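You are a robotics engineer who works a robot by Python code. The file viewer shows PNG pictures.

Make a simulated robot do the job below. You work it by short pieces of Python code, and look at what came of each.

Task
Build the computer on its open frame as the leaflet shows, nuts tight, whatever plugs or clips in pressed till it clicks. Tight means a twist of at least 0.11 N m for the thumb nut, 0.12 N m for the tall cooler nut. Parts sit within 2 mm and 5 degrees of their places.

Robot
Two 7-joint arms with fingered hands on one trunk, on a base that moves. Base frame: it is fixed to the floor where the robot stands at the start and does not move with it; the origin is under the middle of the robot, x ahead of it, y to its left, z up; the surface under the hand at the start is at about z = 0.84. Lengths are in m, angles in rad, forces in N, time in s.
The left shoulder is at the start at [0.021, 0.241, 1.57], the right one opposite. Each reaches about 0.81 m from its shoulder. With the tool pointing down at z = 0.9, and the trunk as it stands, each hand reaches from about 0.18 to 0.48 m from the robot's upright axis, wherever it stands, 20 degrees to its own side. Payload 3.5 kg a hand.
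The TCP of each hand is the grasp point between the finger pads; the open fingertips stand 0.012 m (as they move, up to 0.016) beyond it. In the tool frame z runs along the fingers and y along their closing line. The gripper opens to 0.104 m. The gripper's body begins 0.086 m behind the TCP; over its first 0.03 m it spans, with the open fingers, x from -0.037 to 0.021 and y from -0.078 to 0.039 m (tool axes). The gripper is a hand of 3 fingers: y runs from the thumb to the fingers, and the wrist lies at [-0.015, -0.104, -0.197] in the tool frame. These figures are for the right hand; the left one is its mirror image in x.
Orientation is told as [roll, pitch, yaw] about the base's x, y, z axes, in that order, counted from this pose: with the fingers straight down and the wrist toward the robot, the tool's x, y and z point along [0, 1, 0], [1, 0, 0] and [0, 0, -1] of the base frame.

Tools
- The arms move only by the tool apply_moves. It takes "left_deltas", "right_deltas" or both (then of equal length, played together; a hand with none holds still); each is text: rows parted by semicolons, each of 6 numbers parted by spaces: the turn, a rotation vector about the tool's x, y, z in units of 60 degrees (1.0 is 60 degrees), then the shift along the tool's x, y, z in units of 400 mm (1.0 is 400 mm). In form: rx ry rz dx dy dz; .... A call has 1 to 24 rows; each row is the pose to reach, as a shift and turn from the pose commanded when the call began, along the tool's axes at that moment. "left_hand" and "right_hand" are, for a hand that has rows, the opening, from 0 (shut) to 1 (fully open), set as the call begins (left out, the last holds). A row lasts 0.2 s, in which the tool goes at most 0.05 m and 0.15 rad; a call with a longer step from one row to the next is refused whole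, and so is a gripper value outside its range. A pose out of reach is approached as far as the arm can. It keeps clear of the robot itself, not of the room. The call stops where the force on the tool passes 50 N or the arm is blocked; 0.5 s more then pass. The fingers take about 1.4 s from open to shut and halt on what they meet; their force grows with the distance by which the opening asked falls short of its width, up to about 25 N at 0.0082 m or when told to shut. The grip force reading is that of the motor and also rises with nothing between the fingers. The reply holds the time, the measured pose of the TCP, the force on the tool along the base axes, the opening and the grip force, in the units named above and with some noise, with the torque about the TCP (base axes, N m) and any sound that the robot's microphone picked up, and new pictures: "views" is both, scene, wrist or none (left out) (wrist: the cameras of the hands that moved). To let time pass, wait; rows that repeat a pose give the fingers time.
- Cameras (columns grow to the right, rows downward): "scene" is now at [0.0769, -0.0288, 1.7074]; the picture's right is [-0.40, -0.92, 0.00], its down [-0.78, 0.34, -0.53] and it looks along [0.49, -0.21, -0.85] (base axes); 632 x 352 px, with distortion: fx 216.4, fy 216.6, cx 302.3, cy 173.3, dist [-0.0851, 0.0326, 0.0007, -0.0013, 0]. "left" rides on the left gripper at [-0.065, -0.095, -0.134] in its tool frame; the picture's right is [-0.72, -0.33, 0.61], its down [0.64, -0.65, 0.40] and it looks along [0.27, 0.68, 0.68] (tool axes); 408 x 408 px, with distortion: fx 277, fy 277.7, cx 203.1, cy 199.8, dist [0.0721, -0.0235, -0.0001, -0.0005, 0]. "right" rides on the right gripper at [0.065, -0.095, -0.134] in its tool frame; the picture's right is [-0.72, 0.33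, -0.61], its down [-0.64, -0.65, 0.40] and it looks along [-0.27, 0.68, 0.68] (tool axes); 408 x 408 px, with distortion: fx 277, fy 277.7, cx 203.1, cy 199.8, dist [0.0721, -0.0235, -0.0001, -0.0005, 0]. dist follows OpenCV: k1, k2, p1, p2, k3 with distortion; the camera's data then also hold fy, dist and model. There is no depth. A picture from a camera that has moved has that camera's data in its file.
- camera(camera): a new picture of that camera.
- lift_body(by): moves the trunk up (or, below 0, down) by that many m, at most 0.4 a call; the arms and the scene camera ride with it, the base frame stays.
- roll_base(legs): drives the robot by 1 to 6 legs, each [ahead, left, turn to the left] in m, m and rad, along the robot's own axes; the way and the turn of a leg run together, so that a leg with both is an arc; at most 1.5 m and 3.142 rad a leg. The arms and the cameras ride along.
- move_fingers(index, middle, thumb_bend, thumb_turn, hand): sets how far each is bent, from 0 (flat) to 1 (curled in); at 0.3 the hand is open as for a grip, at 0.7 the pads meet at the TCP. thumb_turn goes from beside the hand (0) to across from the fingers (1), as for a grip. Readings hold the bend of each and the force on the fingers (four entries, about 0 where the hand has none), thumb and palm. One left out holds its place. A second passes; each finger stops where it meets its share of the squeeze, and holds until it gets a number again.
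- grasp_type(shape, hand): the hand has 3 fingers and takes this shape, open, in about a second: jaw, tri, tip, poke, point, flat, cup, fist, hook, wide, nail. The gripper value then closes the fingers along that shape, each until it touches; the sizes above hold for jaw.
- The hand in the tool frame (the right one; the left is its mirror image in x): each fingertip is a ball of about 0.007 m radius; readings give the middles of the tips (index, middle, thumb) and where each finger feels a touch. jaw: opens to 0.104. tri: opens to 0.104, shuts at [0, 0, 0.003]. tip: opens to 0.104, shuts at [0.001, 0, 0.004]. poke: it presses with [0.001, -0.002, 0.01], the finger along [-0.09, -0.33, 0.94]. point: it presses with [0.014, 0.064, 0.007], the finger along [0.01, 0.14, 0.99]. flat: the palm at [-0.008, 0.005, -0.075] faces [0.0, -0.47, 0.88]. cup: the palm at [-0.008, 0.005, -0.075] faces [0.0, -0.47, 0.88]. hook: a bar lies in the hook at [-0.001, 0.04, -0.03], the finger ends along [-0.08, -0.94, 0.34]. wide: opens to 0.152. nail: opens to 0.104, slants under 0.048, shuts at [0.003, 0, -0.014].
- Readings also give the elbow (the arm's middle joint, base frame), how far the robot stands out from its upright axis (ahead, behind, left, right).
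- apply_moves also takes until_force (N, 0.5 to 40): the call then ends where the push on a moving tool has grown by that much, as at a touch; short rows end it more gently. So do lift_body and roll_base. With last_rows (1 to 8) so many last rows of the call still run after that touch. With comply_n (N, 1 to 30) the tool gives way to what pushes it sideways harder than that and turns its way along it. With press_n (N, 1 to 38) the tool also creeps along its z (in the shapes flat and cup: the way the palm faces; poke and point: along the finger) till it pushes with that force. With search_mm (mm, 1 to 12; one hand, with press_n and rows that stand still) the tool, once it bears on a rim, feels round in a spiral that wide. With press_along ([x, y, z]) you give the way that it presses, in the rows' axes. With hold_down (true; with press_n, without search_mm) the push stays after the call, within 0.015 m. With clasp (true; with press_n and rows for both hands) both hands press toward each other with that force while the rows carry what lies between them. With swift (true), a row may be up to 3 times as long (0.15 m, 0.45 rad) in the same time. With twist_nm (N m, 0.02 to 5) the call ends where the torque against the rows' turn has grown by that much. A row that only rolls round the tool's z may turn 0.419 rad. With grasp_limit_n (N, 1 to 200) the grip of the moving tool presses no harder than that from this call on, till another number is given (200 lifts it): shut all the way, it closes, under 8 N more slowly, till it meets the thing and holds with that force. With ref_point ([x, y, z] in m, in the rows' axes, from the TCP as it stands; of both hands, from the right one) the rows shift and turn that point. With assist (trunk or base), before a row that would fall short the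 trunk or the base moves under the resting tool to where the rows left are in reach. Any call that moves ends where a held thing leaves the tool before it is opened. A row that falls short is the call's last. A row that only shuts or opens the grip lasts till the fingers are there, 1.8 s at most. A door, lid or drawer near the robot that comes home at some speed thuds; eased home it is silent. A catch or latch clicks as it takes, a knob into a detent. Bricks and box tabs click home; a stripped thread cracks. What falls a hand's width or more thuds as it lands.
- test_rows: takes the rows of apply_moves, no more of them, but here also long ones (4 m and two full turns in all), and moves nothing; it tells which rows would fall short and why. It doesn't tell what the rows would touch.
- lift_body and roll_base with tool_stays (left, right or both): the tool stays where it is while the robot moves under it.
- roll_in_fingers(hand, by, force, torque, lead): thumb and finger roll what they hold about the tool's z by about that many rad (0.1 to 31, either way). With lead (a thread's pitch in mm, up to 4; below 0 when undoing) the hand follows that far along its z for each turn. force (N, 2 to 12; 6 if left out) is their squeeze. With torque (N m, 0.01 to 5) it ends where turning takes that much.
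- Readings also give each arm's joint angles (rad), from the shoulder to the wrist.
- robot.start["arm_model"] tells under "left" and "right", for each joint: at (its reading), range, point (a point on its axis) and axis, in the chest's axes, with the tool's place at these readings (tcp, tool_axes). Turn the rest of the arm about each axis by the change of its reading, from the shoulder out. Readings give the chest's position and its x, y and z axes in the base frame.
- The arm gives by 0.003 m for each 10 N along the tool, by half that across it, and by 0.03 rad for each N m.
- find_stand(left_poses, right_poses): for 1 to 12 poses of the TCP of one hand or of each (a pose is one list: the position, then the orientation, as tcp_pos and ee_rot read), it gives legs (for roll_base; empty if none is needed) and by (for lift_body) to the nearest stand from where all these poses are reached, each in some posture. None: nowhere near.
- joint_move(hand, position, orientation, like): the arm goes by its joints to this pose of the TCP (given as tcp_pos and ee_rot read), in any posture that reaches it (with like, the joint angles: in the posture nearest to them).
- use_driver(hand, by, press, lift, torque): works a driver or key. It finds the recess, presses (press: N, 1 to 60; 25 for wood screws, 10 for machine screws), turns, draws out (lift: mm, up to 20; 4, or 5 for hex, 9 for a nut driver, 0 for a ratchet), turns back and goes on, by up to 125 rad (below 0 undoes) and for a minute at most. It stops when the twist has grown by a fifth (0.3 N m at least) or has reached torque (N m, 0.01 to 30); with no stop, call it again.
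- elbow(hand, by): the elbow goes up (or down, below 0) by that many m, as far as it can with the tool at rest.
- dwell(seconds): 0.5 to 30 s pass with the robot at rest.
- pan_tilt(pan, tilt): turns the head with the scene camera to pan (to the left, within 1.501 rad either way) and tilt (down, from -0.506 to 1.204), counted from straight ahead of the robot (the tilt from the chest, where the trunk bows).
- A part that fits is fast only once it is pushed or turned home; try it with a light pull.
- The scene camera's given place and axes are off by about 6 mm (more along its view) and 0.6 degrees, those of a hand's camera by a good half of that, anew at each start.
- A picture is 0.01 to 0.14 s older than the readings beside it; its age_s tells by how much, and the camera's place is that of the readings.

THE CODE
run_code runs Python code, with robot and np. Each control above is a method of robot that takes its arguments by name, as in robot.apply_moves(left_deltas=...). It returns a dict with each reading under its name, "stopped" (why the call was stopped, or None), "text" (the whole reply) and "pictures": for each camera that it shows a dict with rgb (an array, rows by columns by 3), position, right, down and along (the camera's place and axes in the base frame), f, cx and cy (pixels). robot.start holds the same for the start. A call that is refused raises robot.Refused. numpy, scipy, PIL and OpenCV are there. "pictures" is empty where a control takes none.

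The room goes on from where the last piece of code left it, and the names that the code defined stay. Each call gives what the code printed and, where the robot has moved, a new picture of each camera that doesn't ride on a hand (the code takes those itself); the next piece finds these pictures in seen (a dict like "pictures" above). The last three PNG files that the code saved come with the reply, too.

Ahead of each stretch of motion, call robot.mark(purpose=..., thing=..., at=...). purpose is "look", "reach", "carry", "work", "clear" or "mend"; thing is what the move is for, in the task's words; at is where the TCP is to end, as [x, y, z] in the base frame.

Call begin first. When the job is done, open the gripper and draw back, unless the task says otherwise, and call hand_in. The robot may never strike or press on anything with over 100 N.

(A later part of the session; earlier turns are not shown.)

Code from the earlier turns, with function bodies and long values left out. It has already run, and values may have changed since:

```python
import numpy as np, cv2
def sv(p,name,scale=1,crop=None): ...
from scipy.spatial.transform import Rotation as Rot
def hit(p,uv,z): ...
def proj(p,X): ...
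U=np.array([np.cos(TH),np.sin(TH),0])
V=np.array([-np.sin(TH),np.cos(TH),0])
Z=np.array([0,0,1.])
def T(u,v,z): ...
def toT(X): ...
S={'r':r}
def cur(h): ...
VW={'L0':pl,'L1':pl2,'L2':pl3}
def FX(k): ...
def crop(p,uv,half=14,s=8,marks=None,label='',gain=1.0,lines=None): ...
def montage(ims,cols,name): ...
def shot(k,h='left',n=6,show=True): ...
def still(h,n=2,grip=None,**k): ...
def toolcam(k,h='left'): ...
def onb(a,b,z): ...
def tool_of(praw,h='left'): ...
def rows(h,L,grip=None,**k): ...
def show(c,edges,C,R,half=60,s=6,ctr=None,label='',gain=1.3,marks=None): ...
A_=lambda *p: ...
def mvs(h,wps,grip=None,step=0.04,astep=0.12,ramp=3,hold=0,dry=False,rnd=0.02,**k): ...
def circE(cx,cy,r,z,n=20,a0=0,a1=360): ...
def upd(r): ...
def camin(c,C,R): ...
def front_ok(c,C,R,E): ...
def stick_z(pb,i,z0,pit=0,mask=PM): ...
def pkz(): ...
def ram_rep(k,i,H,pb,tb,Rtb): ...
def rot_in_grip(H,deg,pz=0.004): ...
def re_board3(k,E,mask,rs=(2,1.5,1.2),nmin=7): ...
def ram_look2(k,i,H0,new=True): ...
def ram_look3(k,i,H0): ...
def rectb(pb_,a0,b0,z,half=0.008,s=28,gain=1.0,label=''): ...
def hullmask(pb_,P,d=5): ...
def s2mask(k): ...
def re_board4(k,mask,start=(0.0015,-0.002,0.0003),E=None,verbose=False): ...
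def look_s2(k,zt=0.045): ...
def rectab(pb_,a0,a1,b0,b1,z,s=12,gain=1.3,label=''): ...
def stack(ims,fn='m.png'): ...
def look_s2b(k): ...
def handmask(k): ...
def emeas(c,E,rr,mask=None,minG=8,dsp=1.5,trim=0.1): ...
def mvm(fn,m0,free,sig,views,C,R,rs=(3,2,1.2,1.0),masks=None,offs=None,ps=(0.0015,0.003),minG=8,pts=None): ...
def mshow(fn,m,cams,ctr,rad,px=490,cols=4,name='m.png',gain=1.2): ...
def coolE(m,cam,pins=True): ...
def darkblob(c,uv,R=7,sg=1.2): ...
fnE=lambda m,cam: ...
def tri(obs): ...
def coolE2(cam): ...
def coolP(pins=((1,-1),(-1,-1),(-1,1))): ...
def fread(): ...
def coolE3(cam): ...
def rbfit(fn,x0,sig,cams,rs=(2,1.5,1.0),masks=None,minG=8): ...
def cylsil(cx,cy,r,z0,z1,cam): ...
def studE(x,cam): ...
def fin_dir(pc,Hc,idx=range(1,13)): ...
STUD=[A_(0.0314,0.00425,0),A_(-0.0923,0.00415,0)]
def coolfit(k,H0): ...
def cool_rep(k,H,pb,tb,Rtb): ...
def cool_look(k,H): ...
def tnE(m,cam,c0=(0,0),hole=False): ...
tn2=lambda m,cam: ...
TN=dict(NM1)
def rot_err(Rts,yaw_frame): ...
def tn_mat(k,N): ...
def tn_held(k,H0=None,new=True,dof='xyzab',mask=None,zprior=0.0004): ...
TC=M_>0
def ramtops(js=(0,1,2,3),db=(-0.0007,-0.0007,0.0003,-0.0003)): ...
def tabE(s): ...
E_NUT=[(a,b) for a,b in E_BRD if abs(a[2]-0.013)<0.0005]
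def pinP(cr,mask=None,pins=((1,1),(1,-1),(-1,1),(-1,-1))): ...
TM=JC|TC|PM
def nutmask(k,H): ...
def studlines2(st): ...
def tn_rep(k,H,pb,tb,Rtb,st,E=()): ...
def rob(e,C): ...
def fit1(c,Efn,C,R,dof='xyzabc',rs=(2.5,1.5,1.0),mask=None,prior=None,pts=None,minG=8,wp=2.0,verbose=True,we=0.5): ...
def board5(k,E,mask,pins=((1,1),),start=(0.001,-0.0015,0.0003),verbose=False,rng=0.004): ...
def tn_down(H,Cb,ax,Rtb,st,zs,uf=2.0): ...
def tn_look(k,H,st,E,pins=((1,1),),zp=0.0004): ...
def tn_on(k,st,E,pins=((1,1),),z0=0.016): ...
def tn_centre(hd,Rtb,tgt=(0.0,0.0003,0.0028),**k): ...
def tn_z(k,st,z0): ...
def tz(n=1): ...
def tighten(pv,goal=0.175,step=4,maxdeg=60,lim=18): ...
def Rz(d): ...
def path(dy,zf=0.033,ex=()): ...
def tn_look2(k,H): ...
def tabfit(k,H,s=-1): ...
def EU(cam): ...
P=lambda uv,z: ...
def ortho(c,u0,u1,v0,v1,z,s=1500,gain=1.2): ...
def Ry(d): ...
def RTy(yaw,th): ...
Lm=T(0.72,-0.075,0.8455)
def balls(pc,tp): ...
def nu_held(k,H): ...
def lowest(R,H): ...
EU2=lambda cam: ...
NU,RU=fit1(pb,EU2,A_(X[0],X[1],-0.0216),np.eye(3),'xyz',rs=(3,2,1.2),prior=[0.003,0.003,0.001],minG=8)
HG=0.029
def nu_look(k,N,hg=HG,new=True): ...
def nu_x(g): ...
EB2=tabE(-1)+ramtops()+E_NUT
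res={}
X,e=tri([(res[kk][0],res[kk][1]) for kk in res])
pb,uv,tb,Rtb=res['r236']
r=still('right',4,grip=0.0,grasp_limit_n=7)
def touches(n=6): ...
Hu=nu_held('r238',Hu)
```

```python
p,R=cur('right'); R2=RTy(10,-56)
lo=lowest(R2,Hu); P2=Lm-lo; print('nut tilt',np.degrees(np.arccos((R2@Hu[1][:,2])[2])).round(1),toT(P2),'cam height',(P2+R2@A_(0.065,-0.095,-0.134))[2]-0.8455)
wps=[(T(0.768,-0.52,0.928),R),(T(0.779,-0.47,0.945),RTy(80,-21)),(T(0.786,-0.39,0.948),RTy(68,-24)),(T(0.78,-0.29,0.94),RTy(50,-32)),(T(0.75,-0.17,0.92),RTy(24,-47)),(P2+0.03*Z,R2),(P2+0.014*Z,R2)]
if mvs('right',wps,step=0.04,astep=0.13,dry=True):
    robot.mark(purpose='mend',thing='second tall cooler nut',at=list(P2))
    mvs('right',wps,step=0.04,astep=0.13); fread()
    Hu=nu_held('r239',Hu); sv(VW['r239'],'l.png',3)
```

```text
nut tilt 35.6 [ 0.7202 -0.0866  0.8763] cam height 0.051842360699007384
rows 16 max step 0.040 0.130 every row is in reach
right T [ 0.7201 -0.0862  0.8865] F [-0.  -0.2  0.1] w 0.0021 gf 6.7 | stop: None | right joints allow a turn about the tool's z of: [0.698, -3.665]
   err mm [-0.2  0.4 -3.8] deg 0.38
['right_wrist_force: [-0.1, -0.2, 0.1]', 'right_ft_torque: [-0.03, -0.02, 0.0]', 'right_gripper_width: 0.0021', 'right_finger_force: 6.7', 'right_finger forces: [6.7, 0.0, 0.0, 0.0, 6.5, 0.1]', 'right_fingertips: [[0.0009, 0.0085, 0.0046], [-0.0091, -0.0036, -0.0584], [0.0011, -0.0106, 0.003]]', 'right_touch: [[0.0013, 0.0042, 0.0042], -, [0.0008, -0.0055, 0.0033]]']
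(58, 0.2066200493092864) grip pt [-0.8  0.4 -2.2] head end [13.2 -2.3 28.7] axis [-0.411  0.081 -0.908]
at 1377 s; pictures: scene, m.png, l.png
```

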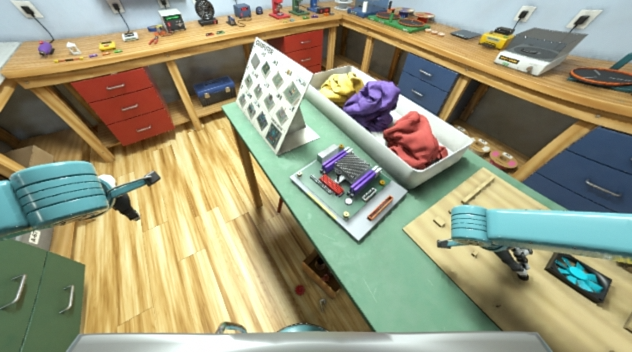

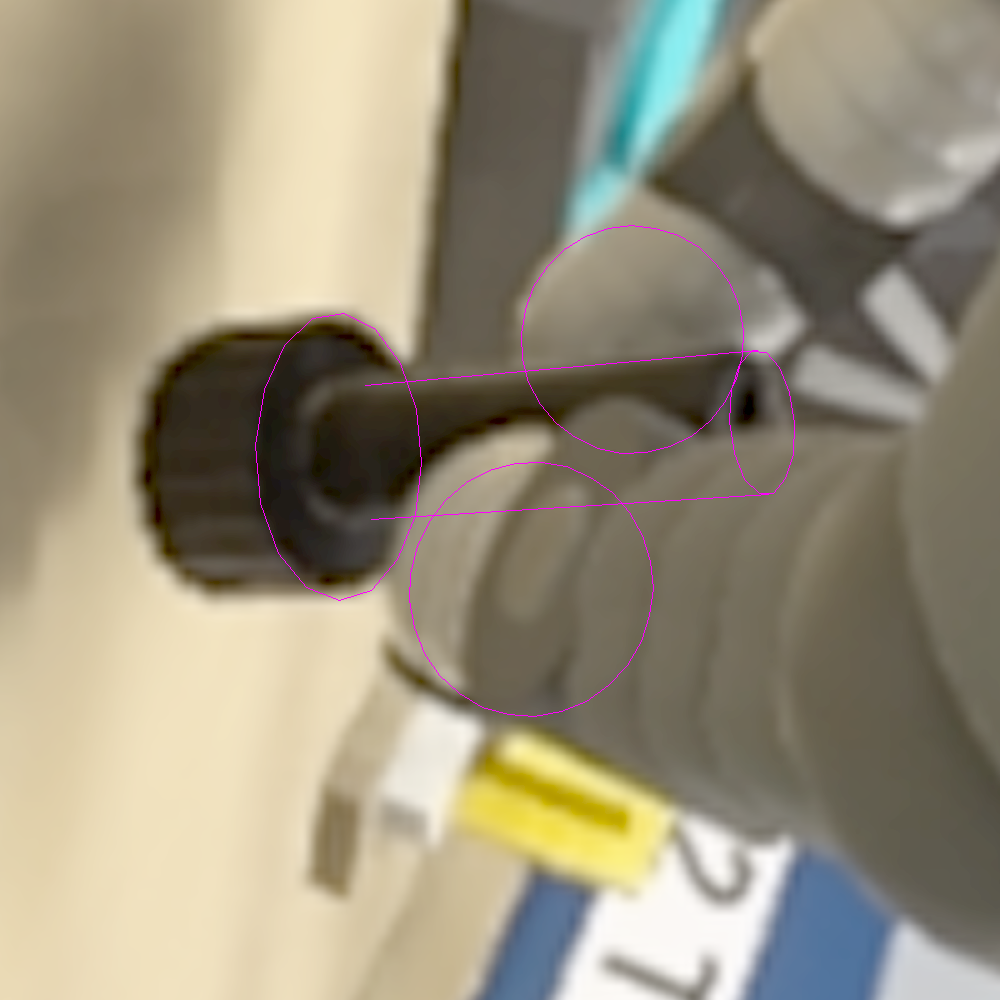

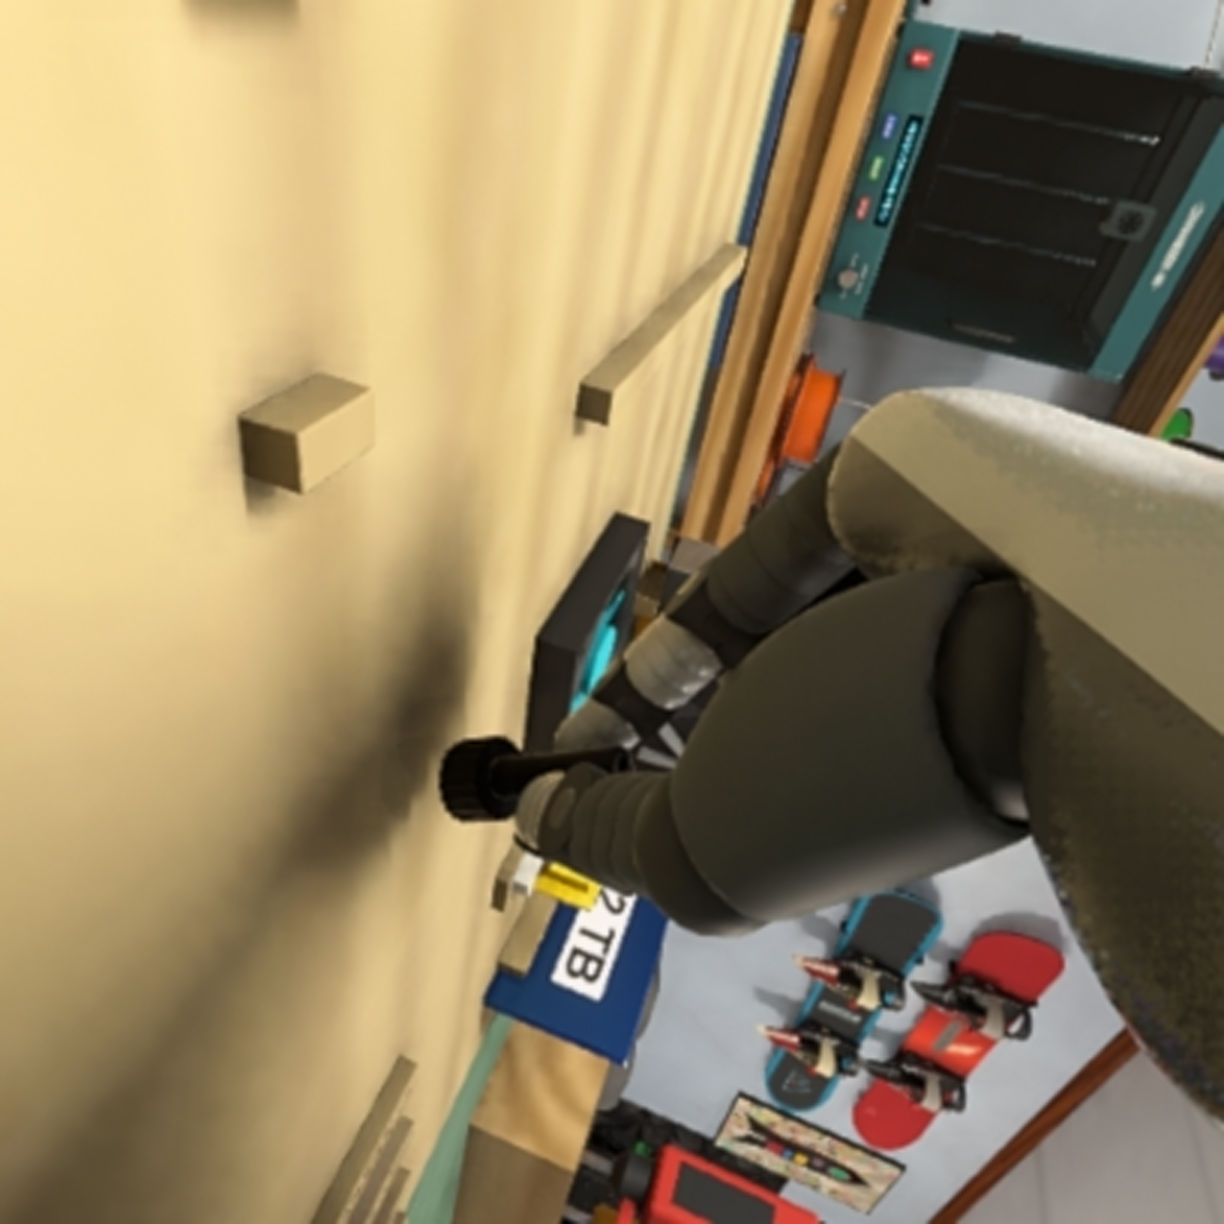

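```python
p,R=cur('right'); lo=lowest(R,Hu); gap=(p+lo)[2]-0.8455; print('gap',gap)
G=R@A_(0.0009,0,0.0038); rim=lo; yax=R[:,1].copy(); yax[2]=0; yax/=np.linalg.norm(yax)
L=[-gap*0.5*Z,-(gap+0.0005)*Z]
for a in(7,14,21,28,35,42):
    Gn=rim+Rot.from_rotvec(-yax*np.radians(a)).apply(G-rim); L.append(Gn-G-(gap+0.0012)*Z)
print([(toT(x)*1e3).round(1).tolist() for x in L])
assert toT(L[-1])[1]<0 and L[-1][2]<-gap
robot.mark(purpose='mend',thing='second tall cooler nut',at=list(p+L[-1]))
rows('right',[(0,0,0,*(R.T@x)) for x in L],until_force=7); fread()
shot('r240','right',n=8,show=False); pc=toolcam('r240','right'); crop(pc,proj(pc,A_(0,0,0.012)),60,8,gain=2.0).save('m.png')
```

```text
gap 0.009352798078984703
[[0.0, 0.0, -4.7], [0.0, 0.0, -9.9], [0.6, -3.4, -11.6], [1.2, -6.7, -13.0], [1.7, -9.7, -14.8], [2.2, -12.6, -17.0], [2.6, -15.1, -19.5], [3.0, -17.3, -22.3]]
right T [ 0.7235 -0.1023  0.8651] F [-0.3  0.4 -0.7] w 0.0018 gf 7.1 | stop: None | right joints allow a turn about the tool's z of: [1.047, -3.665]
['right_wrist_force: [-0.1, 0.5, -0.7]', 'right_ft_torque: [0.06, 0.03, 0.05]', 'right_gripper_width: 0.0018', 'right_finger_force: 7.1', 'right_finger forces: [7.1, 0.1, 0.0, 0.0, 6.9, 0.1]', 'right_fingertips: [[0.0009, 0.0085, 0.0046], [-0.0091, -0.0036, -0.0584], [0.0, -0.01, 0.0036]]', 'right_touch: [[0.001, 0.0042, 0.0029], -, [-0.0004, -0.0041, 0.0026]]']
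at 1379 s; pictures: scene, m.png
```

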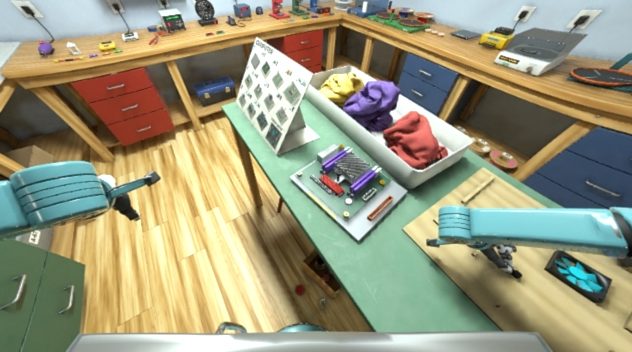

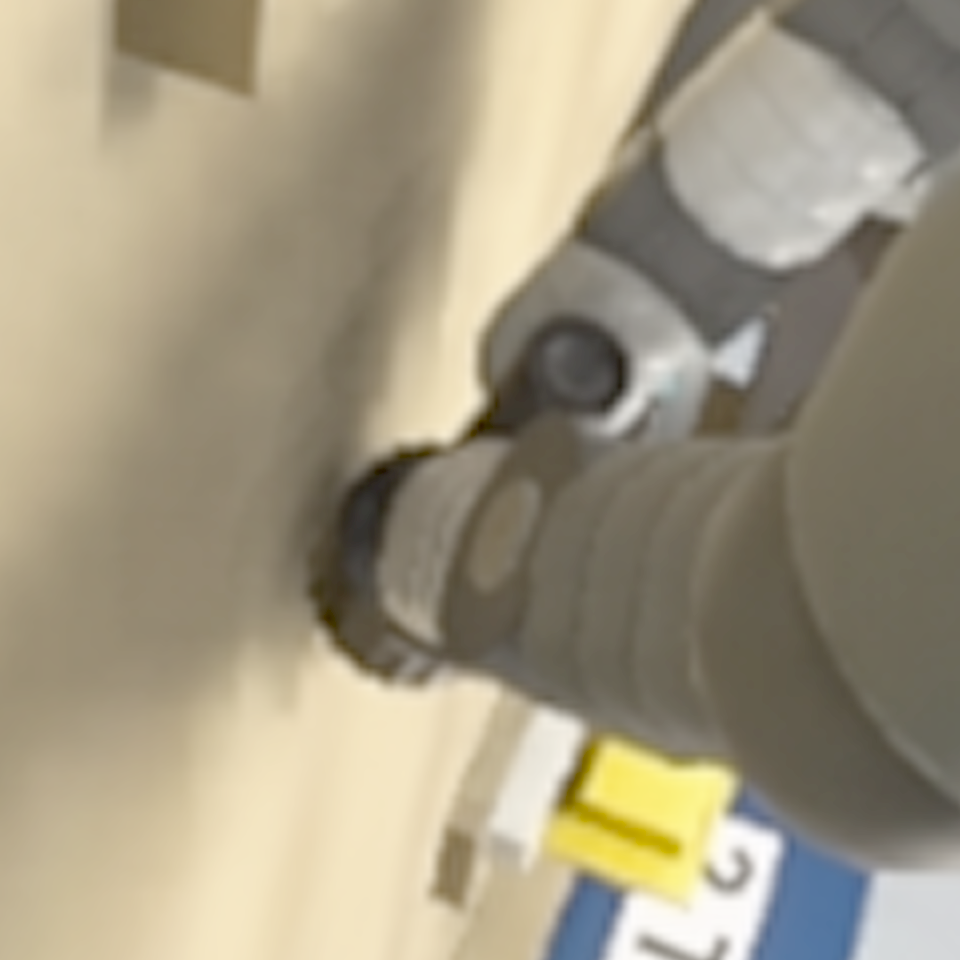

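```python
still('right',3,grip=0.32)
shot('r241','right',n=8,show=False); pc=toolcam('r241','right'); crop(pc,proj(pc,A_(0,0,0.012)),60,8,gain=2.0).save('l.png')
p,R=cur('right')
wps=[(p+0.018*Z,R),(p+0.04*Z+0.01*V,RTy(10,-35)),(p+0.05*Z+0.03*V,RTy(10,0))]
mvs('right',wps,step=0.03,astep=0.14)
shot('r242','right',n=8,show=False); pc=toolcam('r242','right'); crop(pc,proj(pc,A_(0.01,0,0.04)),70,7,gain=1.5).save('m.png')
```

```text
right T [ 0.7235 -0.1022  0.8651] F [ 0.5 -0.2  0. ] w 0.0303 gf 0.0 | stop: None | right joints allow a turn about the tool's z of: [1.047, -3.665]
right T [ 0.7223 -0.0741  0.9154] F [ 0.7 -0.7  0.2] w 0.0303 gf 0.0 | stop: None | right joints allow a turn about the tool's z of: [1.571, -5.934]
   err mm [-1.2 -1.9  0.3] deg 0.49
at 1384 s; pictures: scene, l.png, m.png
```

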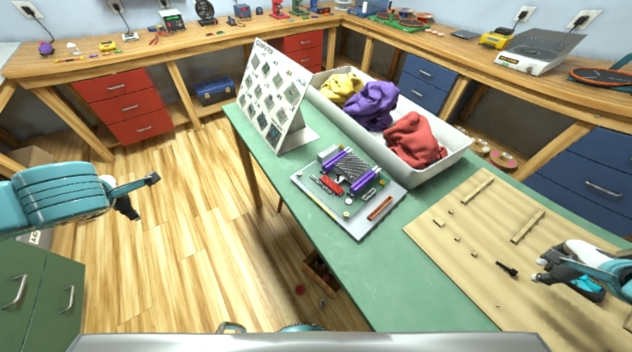

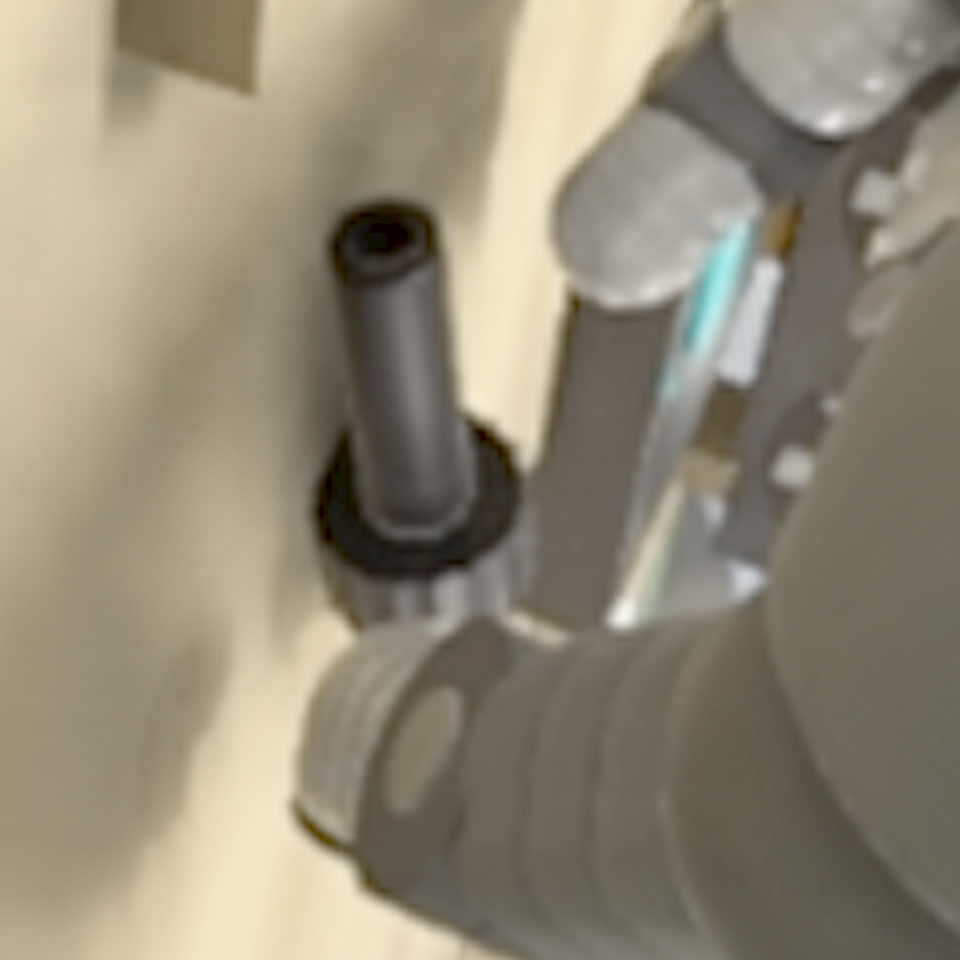

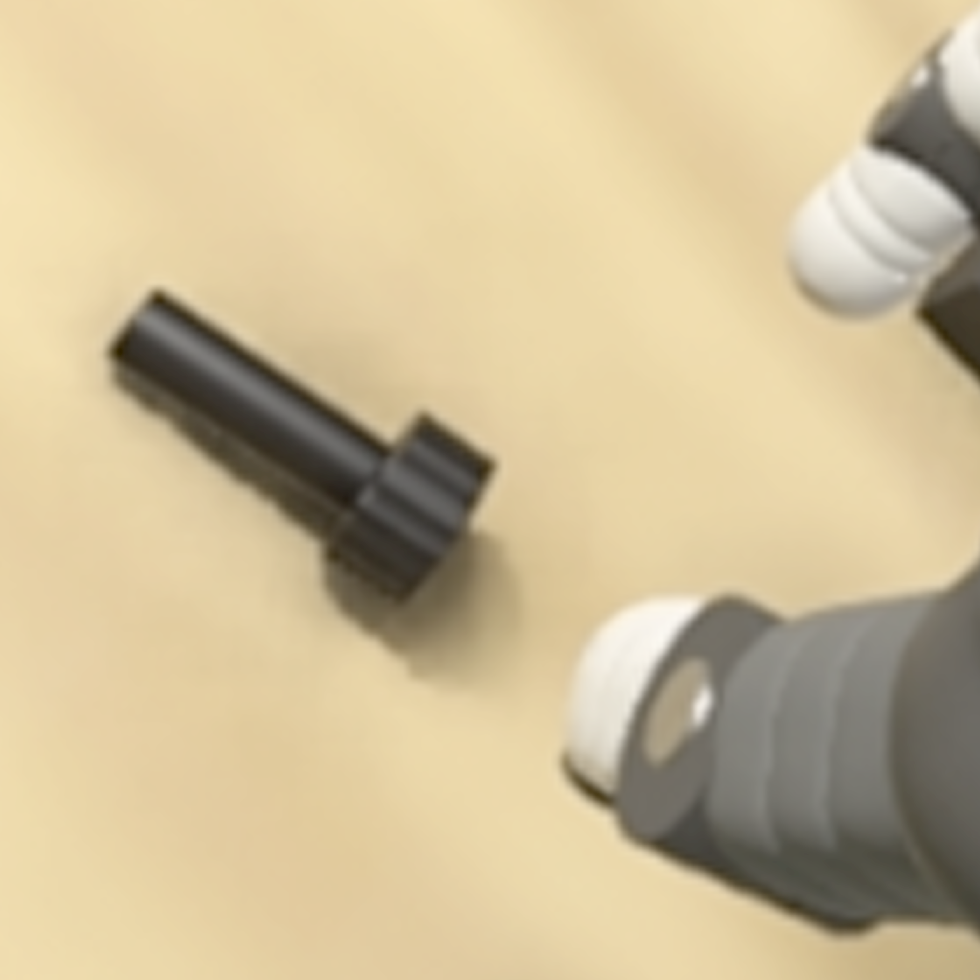

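```python
def nutE(cam):
    m=TN; a0=np.degrees(np.arctan2(cam[1],cam[0])); near=lambda r,z:circE(0,0,r,z,8,a0-85,a0+85)
    E=cylsil(0,0,m['rs'],0.001,0.024,cam)+cylsil(0,0,m['rh'],m['zh'],m['zt'],cam)
    E+=circE(0,0,m['rs'],0,12) if cam[2]<-0.02 else near(m['rs'],0)
    E+=circE(0,0,m['rh'],m['zt'],20) if cam[2]>0.06 else near(m['rh'],m['zt'])
    E+=circE(0,0,m['rh'],m['zh'],20) if cam[2]<0.0 else circE(0,0,m['rh'],m['zh'],4,a0+35,a0+85)+circE(0,0,m['rh'],m['zh'],4,a0-85,a0-35)
    return E
OH=A_(0,0,0.035)
nutEh=lambda cam:[(A-OH,B-OH) for A,B in nutE(cam+OH)]     # origin at the head's middle
def frame_z(z,xh=Z):
    z=z/np.linalg.norm(z); x=xh-z*(xh@z); x/=np.linalg.norm(x); return np.c_[x,np.cross(z,x),z]
c=FX('r242'); pc=toolcam('r242','right'); uv0=proj(pc,A_(0.01,0,0.04))-70
Hd=hit(c,uv0+A_(412,510,0)[:2]/7,0.8455+0.0095); Ft=hit(c,uv0+A_(135,325,0)[:2]/7,0.8455+0.0041); print(toT(Hd),toT(Ft),np.linalg.norm(Hd-Ft))
CL,RL=fit1(c,nutEh,Hd,frame_z(Hd-Ft),'xyzab',rs=(3,2,1.2),prior=[0.0005,0.003,0.003,0.1,0.01],minG=12)
print(toT(CL),toT(RL[:,2]))
c1=FX('r241'); CL1,RL1=fit1(c1,nutEh,CL,RL,'xyzab',rs=(5,3,2,1.2),prior=[0.002,0.002,0.001,0.03,0.05],minG=12,mask=None); print(toT(CL1),toT(RL1[:,2]))
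montage([show(c,nutEh(camin(c,CL,RL)),CL,RL,45,9,ctr=(0,0,-0.015),gain=1.5),show(c1,nutEh(camin(c1,CL1,RL1)),CL1,RL1,45,9,ctr=(0,0,-0.015),gain=1.8)],2,'m.png')
```

```text
[ 0.7193 -0.0847  0.855 ] [ 0.7241 -0.1186  0.8496] 0.03463777814724094
fit1 n 89 med 0.12 pts [] shift [-0.2 -0.3 -0.2] turn [-0.17  0.02  0.  ] edges [-0.2, 0.1, 0.0, 0.1, -0.1, 0.0, 0.0, 0.0, -0.2, 0.0, -0.2, -0.2, 0.0, 0.3, 0.2, -0.3, -0.1, 0.1, 0.1, 0.0, -0.3, -0.2, 0.0, 0.1, 0.4, 0.2, 0.3, 0.7]
[ 0.719  -0.085   0.8548] [-0.1366  0.9782  0.1562]
fit1 n 108 med 0.19 pts [] shift [0.  1.5 1.3] turn [ 1.31 -1.94  0.  ] edges [-0.1, -0.1, -0.1, 0.8, 0.2, 0.3, -0.3, -0.9, -0.5, -0.3, 0.0, -0.1, 0.0, -0.0, -0.0, -0.1, -0.2, -0.6, 0.6, 1.3, 0.9, 1.0, 0.1, 0.0, 0.3, 0.2, 0.1, -0.1, -0.0, -0.1, -0.2, -0.2, 0.2, 0.6, 0.5, -0.1, 0.1, 0.3, 0.6, 0.4, 0.6, 0.4]
[ 0.7204 -0.0835  0.855 ] [-0.1598  0.9795  0.1227]
at 1384 s; pictures: m.png
```

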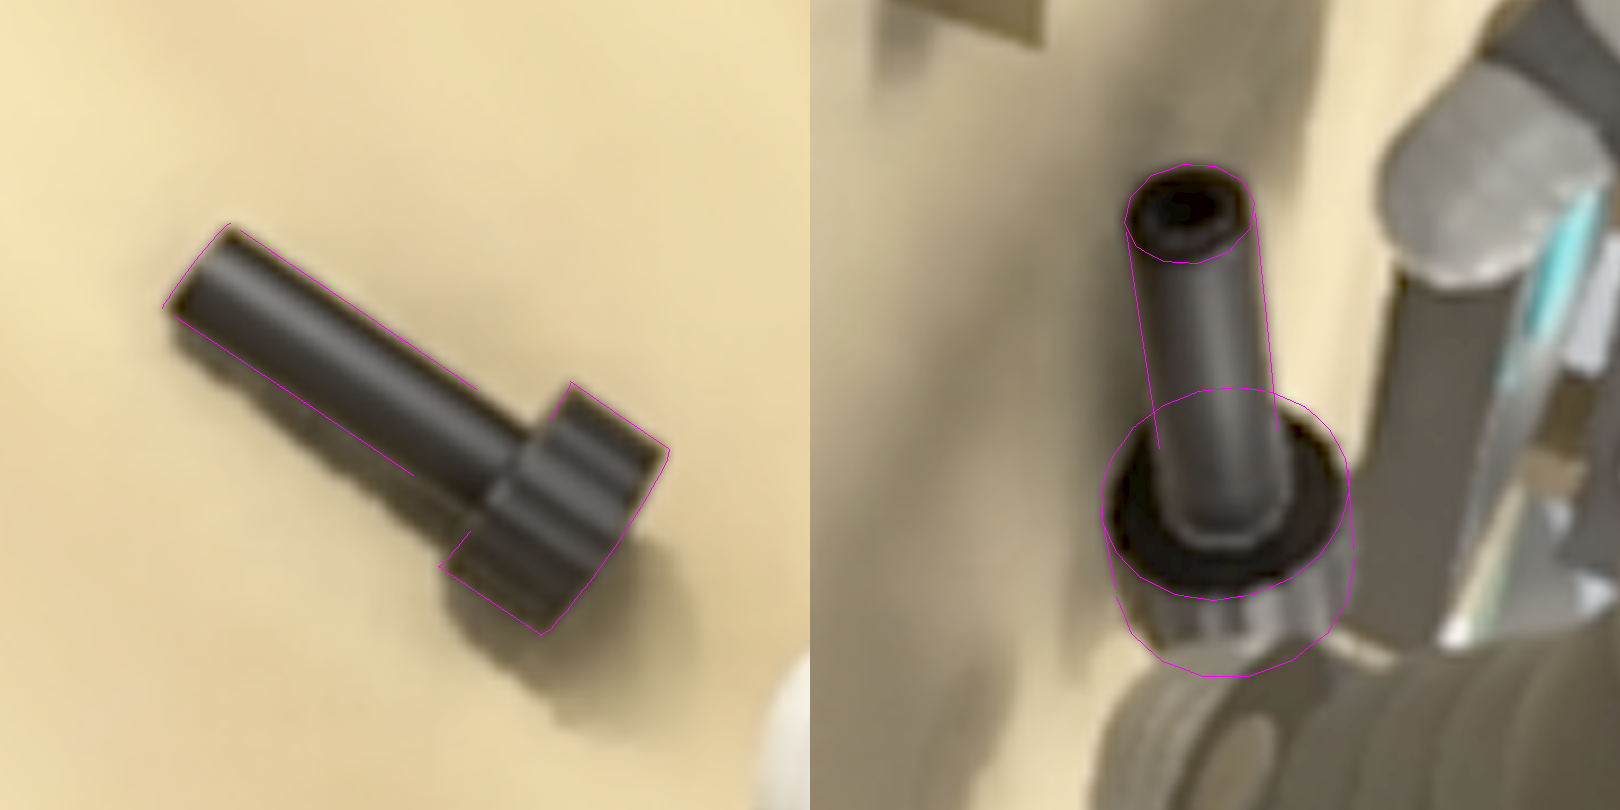

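```python
CL=(CL+CL1)/2; CL[2]=0.855; GT=A_(0.0011,0,0.004)
R3=RTy(8,60); P3=CL-R3@GT; p,R=cur('right')
wps=[(P3+0.04*Z+0.018*V,RTy(8,35)),(P3+0.016*Z+0.012*V,R3)]
robot.mark(purpose='mend',thing='second tall cooler nut',at=list(P3))
mvs('right',wps,step=0.02,astep=0.13,hold=1)
def nl_look(k,C,R):
    c=shot(k,'right',n=8,show=False); pc=toolcam(k,'right')
    R=frame_z(R[:,2]); C,R=fit1(c,nutEh,C,R,'xyzab',rs=(5,3,2,1.2),prior=[0.001,0.003,0.003,0.05,0.01],minG=12,verbose=False)
    pt,Rt=tool_of(VW[k],'right'); g=Rt.T@(C-pt); ax=Rt.T@R[:,2]; print(fit1.q,toT(C),'head in tool',(g*1e3).round(1),'axis',ax.round(3),'off (up,side,along)',(R.T@Rt@(g-GT)*1e3).round(1))
    L=[proj(c,C+np.array([A,B])@R.T) for A,B in nutEh(camin(c,C,R))]+balls(pc,np.array(S['r']['right_fingertips'])[[0,2]])
    crop(pc,proj(pc,A_(0,0,0.018)),60,8,gain=1.8,lines=L).save('m.png'); return C,R,g,ax
CL,RL,g,ax=nl_look('r243',CL,RL)
```

```text
right T [ 0.7211 -0.0669  0.8711] F [ 0.   1.1 -0.4] w 0.0303 gf 0.1 | stop: None | right joints allow a turn about the tool's z of: [1.047, -1.571]
   err mm [ 1.9  1.4 -0.9] deg 0.37
(82, 0.19846069935087596) [ 0.7193 -0.0853  0.8546] head in tool [-5.8  2.9 23.9] axis [-0.377  0.005 -0.926] off (up,side,along) [-13.9  -3.  -15.8]
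at 1387 s; pictures: scene, m.png
```

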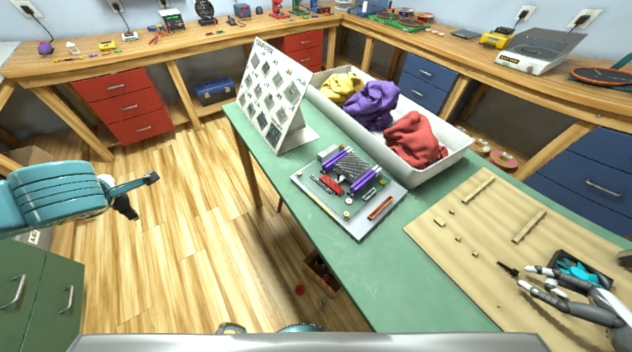

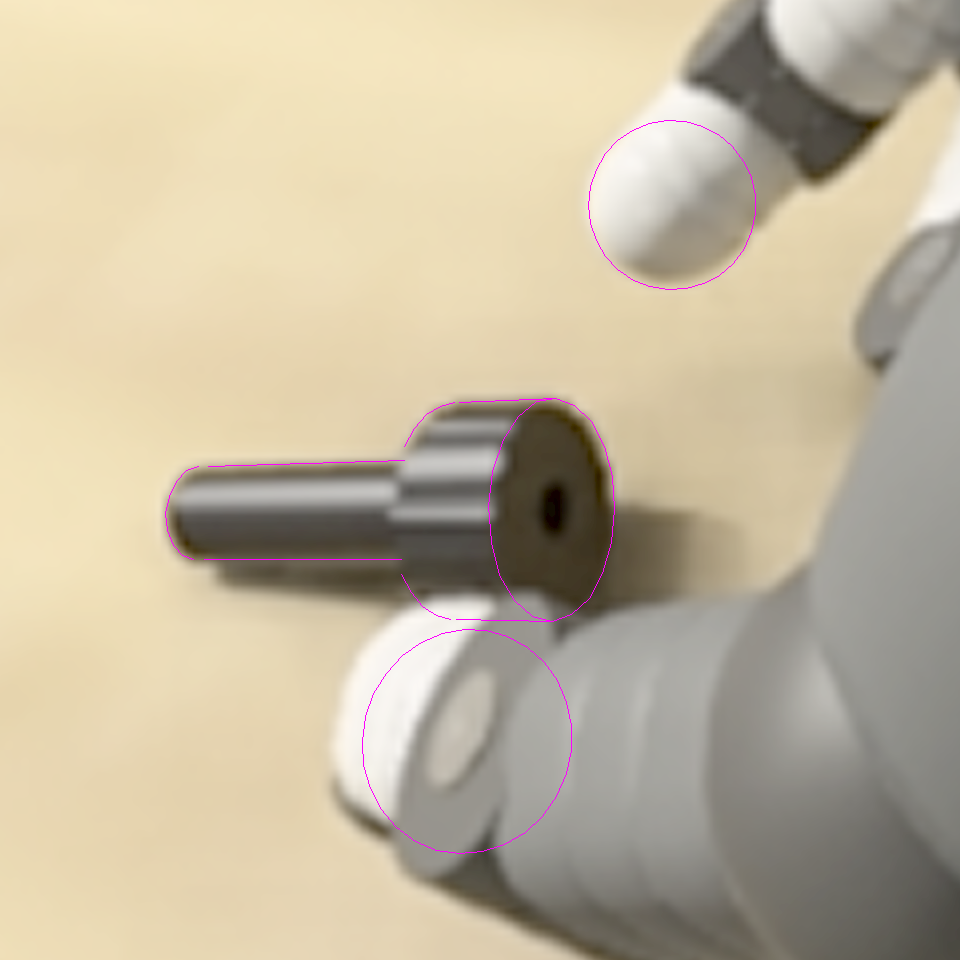

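```python
d=g-GT
rows('right',[(0,0,0,d[0]*t,d[1]*min(1,2*t),d[2]*t) for t in(0.2,0.45,0.7,0.88,1,1)],until_force=2.5); fread()
CL,RL,g,ax=nl_look('r244',CL,RL)
```

```text
right T [ 0.7192 -0.0814  0.8559] F [-0.7  0.2  3.1] w 0.0335 gf 0.1 | stop: None | right joints allow a turn about the tool's z of: [0.175, -0.175]
['right_wrist_force: [-0.6, 0.4, 3.1]', 'right_ft_torque: [-0.02, -0.01, 0.02]', 'right_gripper_width: 0.0335', 'right_finger_force: 0.1', 'right_finger forces: [1.3, 0.0, 0.0, 0.0, 0.8, 0.0]', 'right_fingertips: [[0.0007, 0.0237, 0.0038], [-0.0093, -0.0023, -0.0471], [0.0016, -0.0248, 0.0027]]', 'right_touch: [[-0.0043, 0.0257, 0.0107], -, [-0.0052, -0.0265, 0.0121]]']
(93, 0.1871368395098787) [ 0.7213 -0.0845  0.8542] head in tool [ 0.5 -0.5  5.3] axis [-0.384  0.012 -0.923] off (up,side,along) [-1.1  0.5 -1. ]
at 1388 s; pictures: scene, m.png
```

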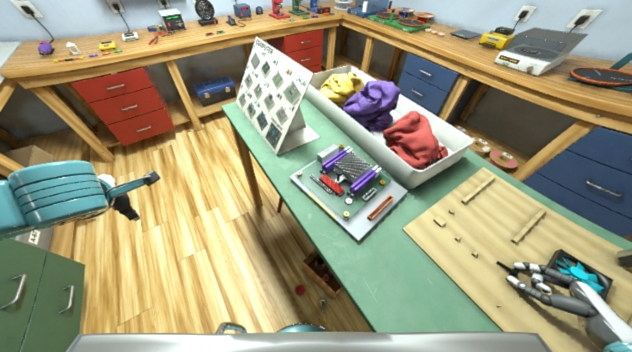

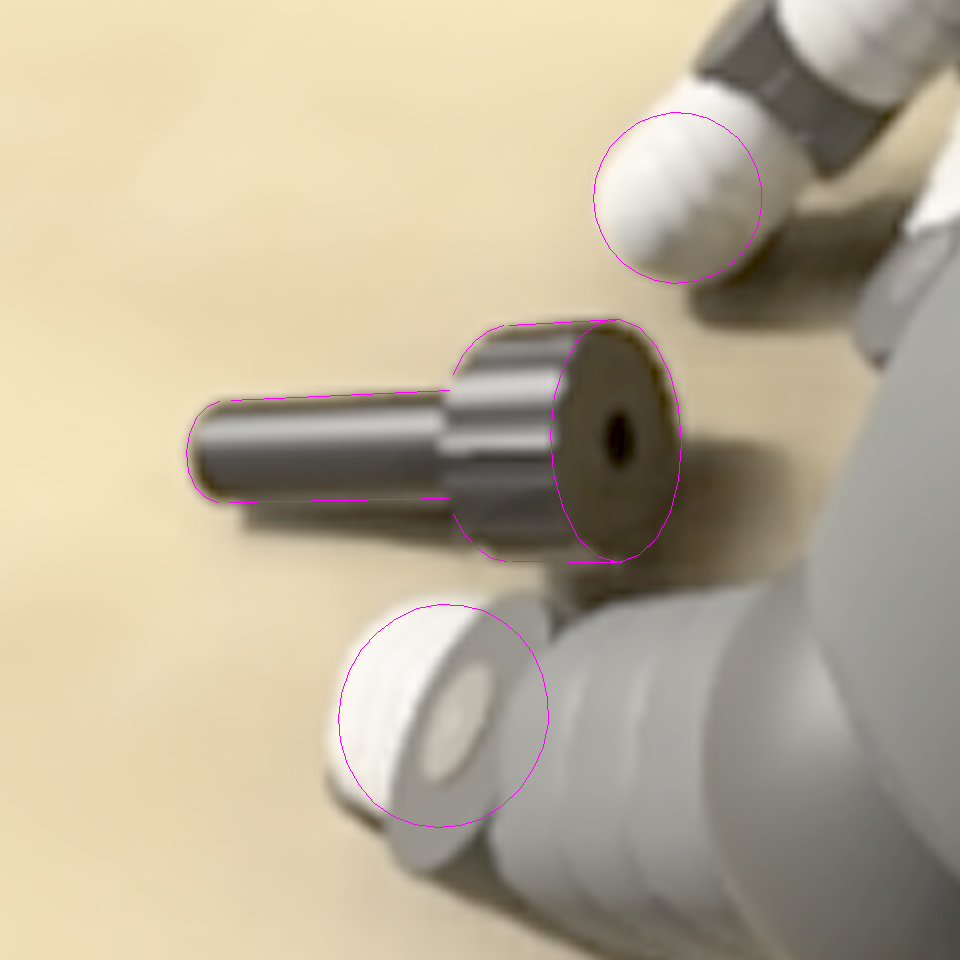

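```python
r=still('right',4,grip=0.0,grasp_limit_n=7); fread()
def nh_held(k,H,pz=0.0006,new=True):
    """H = (head centre, axes) in the tool"""
    if new: shot(k,'right',n=8,show=False)
    pc=toolcam(k,'right'); R=frame_z(H[1][:,2],A_(0,1,0))
    C,R=fit1(pc,nutEh,H[0],R,'xyzab',rs=(3.5,2,1.2,1.0),prior=[0.001,0.002,0.002,0.05,0.05],mask=TC,minG=12,verbose=False)
    up=np.cross(A_(0,1,0),-R[:,2]); print(fit1.q,'head',(C*1e3).round(1),'foot',((C-0.035*R[:,2])*1e3).round(1),'axis',R[:,2].round(3),'off up %.1f along %.1f'%((C-GT)@up*1e3,(C-GT)@R[:,2]*1e3))
    t=S['r'].get('right_touch'); tp=np.array(S['r']['right_fingertips'])
    if t and t[0] and t[2]: print('  touch-tip up',[round((np.array(t[i])-tp[i])@up*1e3,1) for i in(0,2)])
    L=[proj(pc,C+np.array([A,B])@R.T) for A,B in nutEh(camin(pc,C,R))]
    crop(pc,proj(pc,A_(0,0,0.018)),50,9,gain=1.8,lines=L).save('m.png'); return C,R
pt,Rt=tool_of(VW['r244'],'right'); Hh=nh_held('r245',(g,Rt.T@RL))
```

```text
right T [ 0.7189 -0.0812  0.8559] F [-1.3  0.1  1.5] w 0.0113 gf 6.9 | stop: None | right joints allow a turn about the tool's z of: [0.175, -0.175]
['right_wrist_force: [-1.2, 0.5, 1.5]', 'right_mean force: [-0.53, 0.24, 2.51]', 'right_ft_torque: [0.02, 0.0, 0.01]', 'right_gripper_width: 0.0113', 'right_finger_force: 6.9', 'right_finger forces: [4.4, 0.0, 0.0, 0.1, 5.1, 0.0]', 'right_fingertips: [[0.0008, 0.0136, 0.0052], [-0.0093, -0.0023, -0.0471], [0.0005, -0.0147, 0.003]]', 'right_touch: [[-0.0011, 0.0099, 0.0059], -, [-0.0014, -0.0101, 0.006]]']
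(74, 0.19357912205419603) head [1.3 0.9 4.2] foot [14.6 -2.4 36.4] axis [-0.381  0.095 -0.92 ] off up 0.1 along -0.2
  touch-tip up [np.float64(-2.0), np.float64(-2.9)]
at 1390 s; pictures: scene, m.png
```

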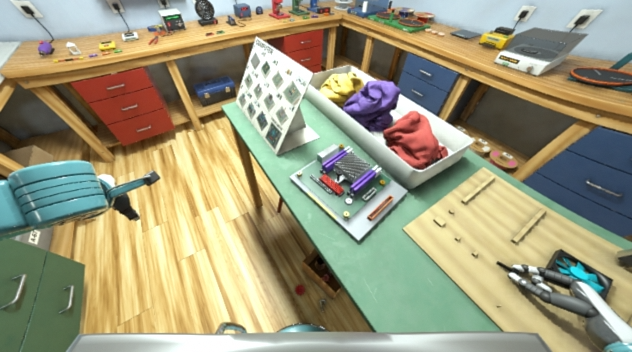

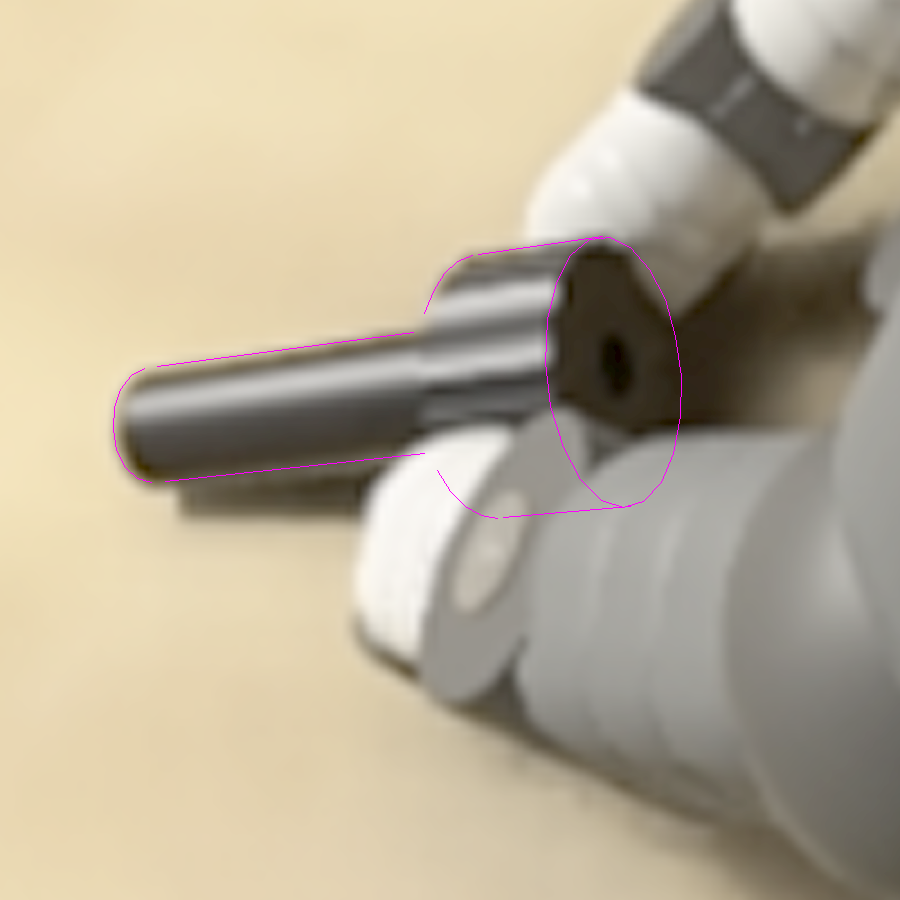

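```python
p,R=cur('right')
wps=[(p+0.008*Z,R),(p+0.025*Z-0.003*V,RTy(8,48)),(p+0.045*Z-0.02*V+0.005*U,RTy(14,15))]
mvs('right',wps,step=0.012,astep=0.12); fread()
Hh=nh_held('r246',Hh)
```

```text
right T [ 0.7243 -0.1007  0.9007] F [ 0.9 -0.5  0.1] w 0.0113 gf 3.0 | stop: None | right joints allow a turn about the tool's z of: [1.92, -6.283]
   err mm [ 0.3  0.5 -0.2] deg 0.22
['right_wrist_force: [0.7, -0.8, 0.1]', 'right_ft_torque: [0.02, -0.03, 0.02]', 'right_gripper_width: 0.0113', 'right_finger_force: 3.0', 'right_finger forces: [3.2, 0.0, 0.1, 0.1, 3.2, 0.1]', 'right_fingertips: [[-0.0002, 0.0142, 0.0038], [-0.0081, -0.0027, -0.0537], [0.0, -0.0147, 0.0027]]', 'right_touch: [[0.0, 0.0093, 0.0039], -, [-0.0006, -0.008, 0.0039]]']
(73, 0.10603167472858106) head [0.5 1.7 5.1] foot [12.6 -0.7 37.9] axis [-0.345  0.067 -0.936] off up -1.0 along -0.8
  touch-tip up [np.float64(0.2), np.float64(-1.0)]
at 1392 s; pictures: scene, m.png
```

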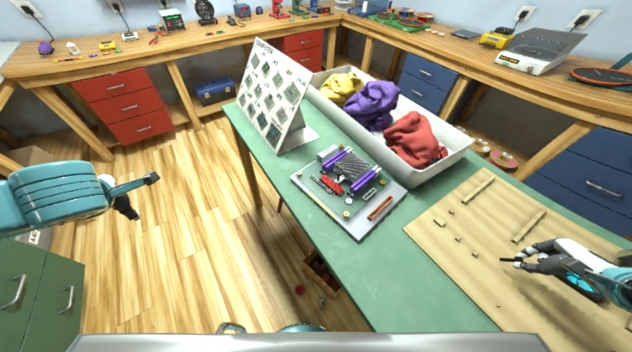

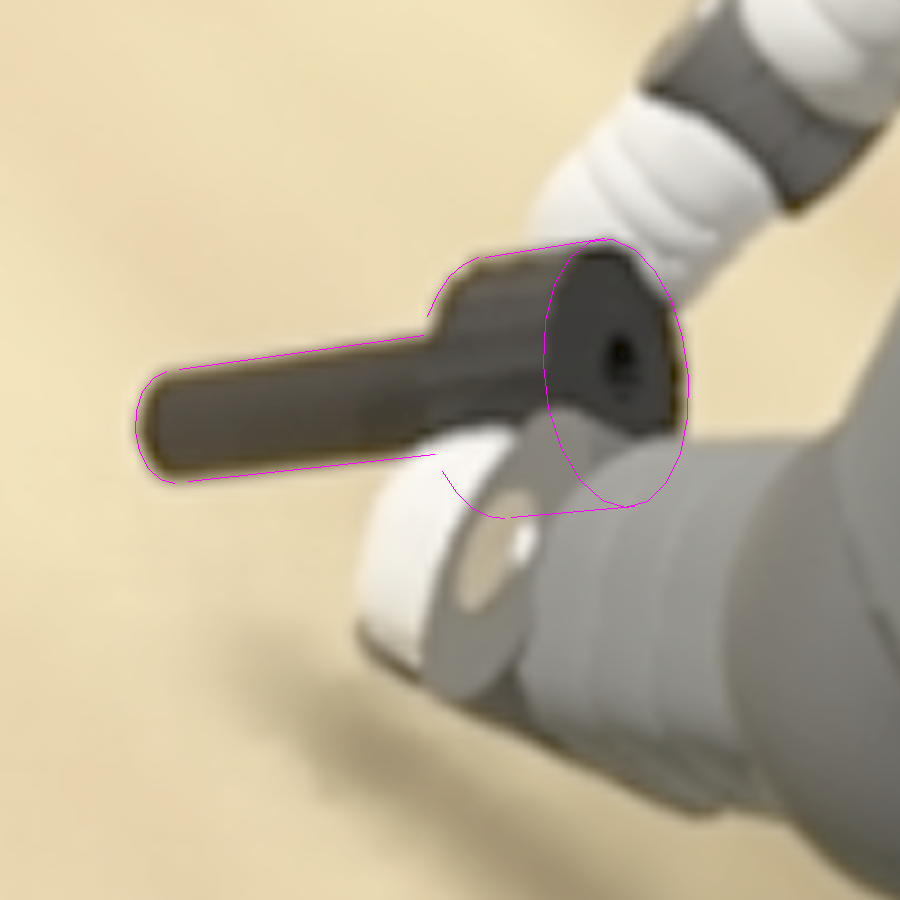

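```python
def align(R,ax_t,tgt=Z):
    a=R@ax_t; w=np.cross(a,tgt); s=np.linalg.norm(w); return Rot.from_rotvec(w/s*np.arctan2(s,a@tgt)).as_matrix()@R
Hh=(A_(0.0012,0.0009,0.0042),Hh[1]); Hh=(Hh[0],frame_z(A_(-0.352,0.075,-0.933),A_(0,1,0)))
R5=align(RTy(79,-20),Hh[1][:,2]); ft=Hh[0]-0.035*Hh[1][:,2]
P5=onb(STUD[1][0]+0.0002,STUD[1][1]+0.0008,0.034)-R5@ft; print(toT(P5))
p,R=cur('right')
wps=[(T(0.75,-0.18,0.93),RTy(30,2)),(T(0.785,-0.31,0.948),RTy(54,-12)),(T(0.80,-0.44,0.958),RTy(73,-19)),(P5+0.02*Z+0.028*V,R5),(P5,R5)]
ok=mvs('right',wps+[(P5-0.018*Z,R5)],step=0.04,dry=True)
if ok:
    robot.mark(purpose='carry',thing='second tall cooler nut',at=list(P5-0.016*Z))
    mvs('right',wps,step=0.04); fread()
    k='r247'; Hh=nh_held(k,Hh); sv(VW[k],'l.png',3)
```

```text
[ 0.8016 -0.5492  0.9347]
rows 16 max step 0.040 0.120 every row is in reach
right T [ 0.8007 -0.5498  0.9345] F [-0.3 -0.   0.3] w 0.0121 gf 3.1 | stop: None | right joints allow a turn about the tool's z of: [1.92, -1.571]
   err mm [-0.9 -0.6 -0.2] deg 0.22
['right_wrist_force: [-0.3, 0.1, 0.3]', 'right_ft_torque: [0.02, 0.0, 0.05]', 'right_gripper_width: 0.0121', 'right_finger_force: 3.1', 'right_finger forces: [4.0, 0.0, 0.1, 0.0, 3.9, 0.0]', 'right_fingertips: [[-0.0002, 0.0142, 0.0038], [-0.0086, -0.0035, -0.0578], [0.0007, -0.0134, 0.0033]]', 'right_touch: [[0.0009, 0.0092, 0.0041], -, [0.0012, -0.0077, 0.0033]]']
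(68, 0.18067776679680578) head [1.1 1.5 4.9] foot [13.8  0.5 37.5] axis [-0.361  0.028 -0.932] off up -0.3 along -0.8
  touch-tip up [np.float64(0.9), np.float64(0.5)]
at 1396 s; pictures: scene, m.png, l.png
```

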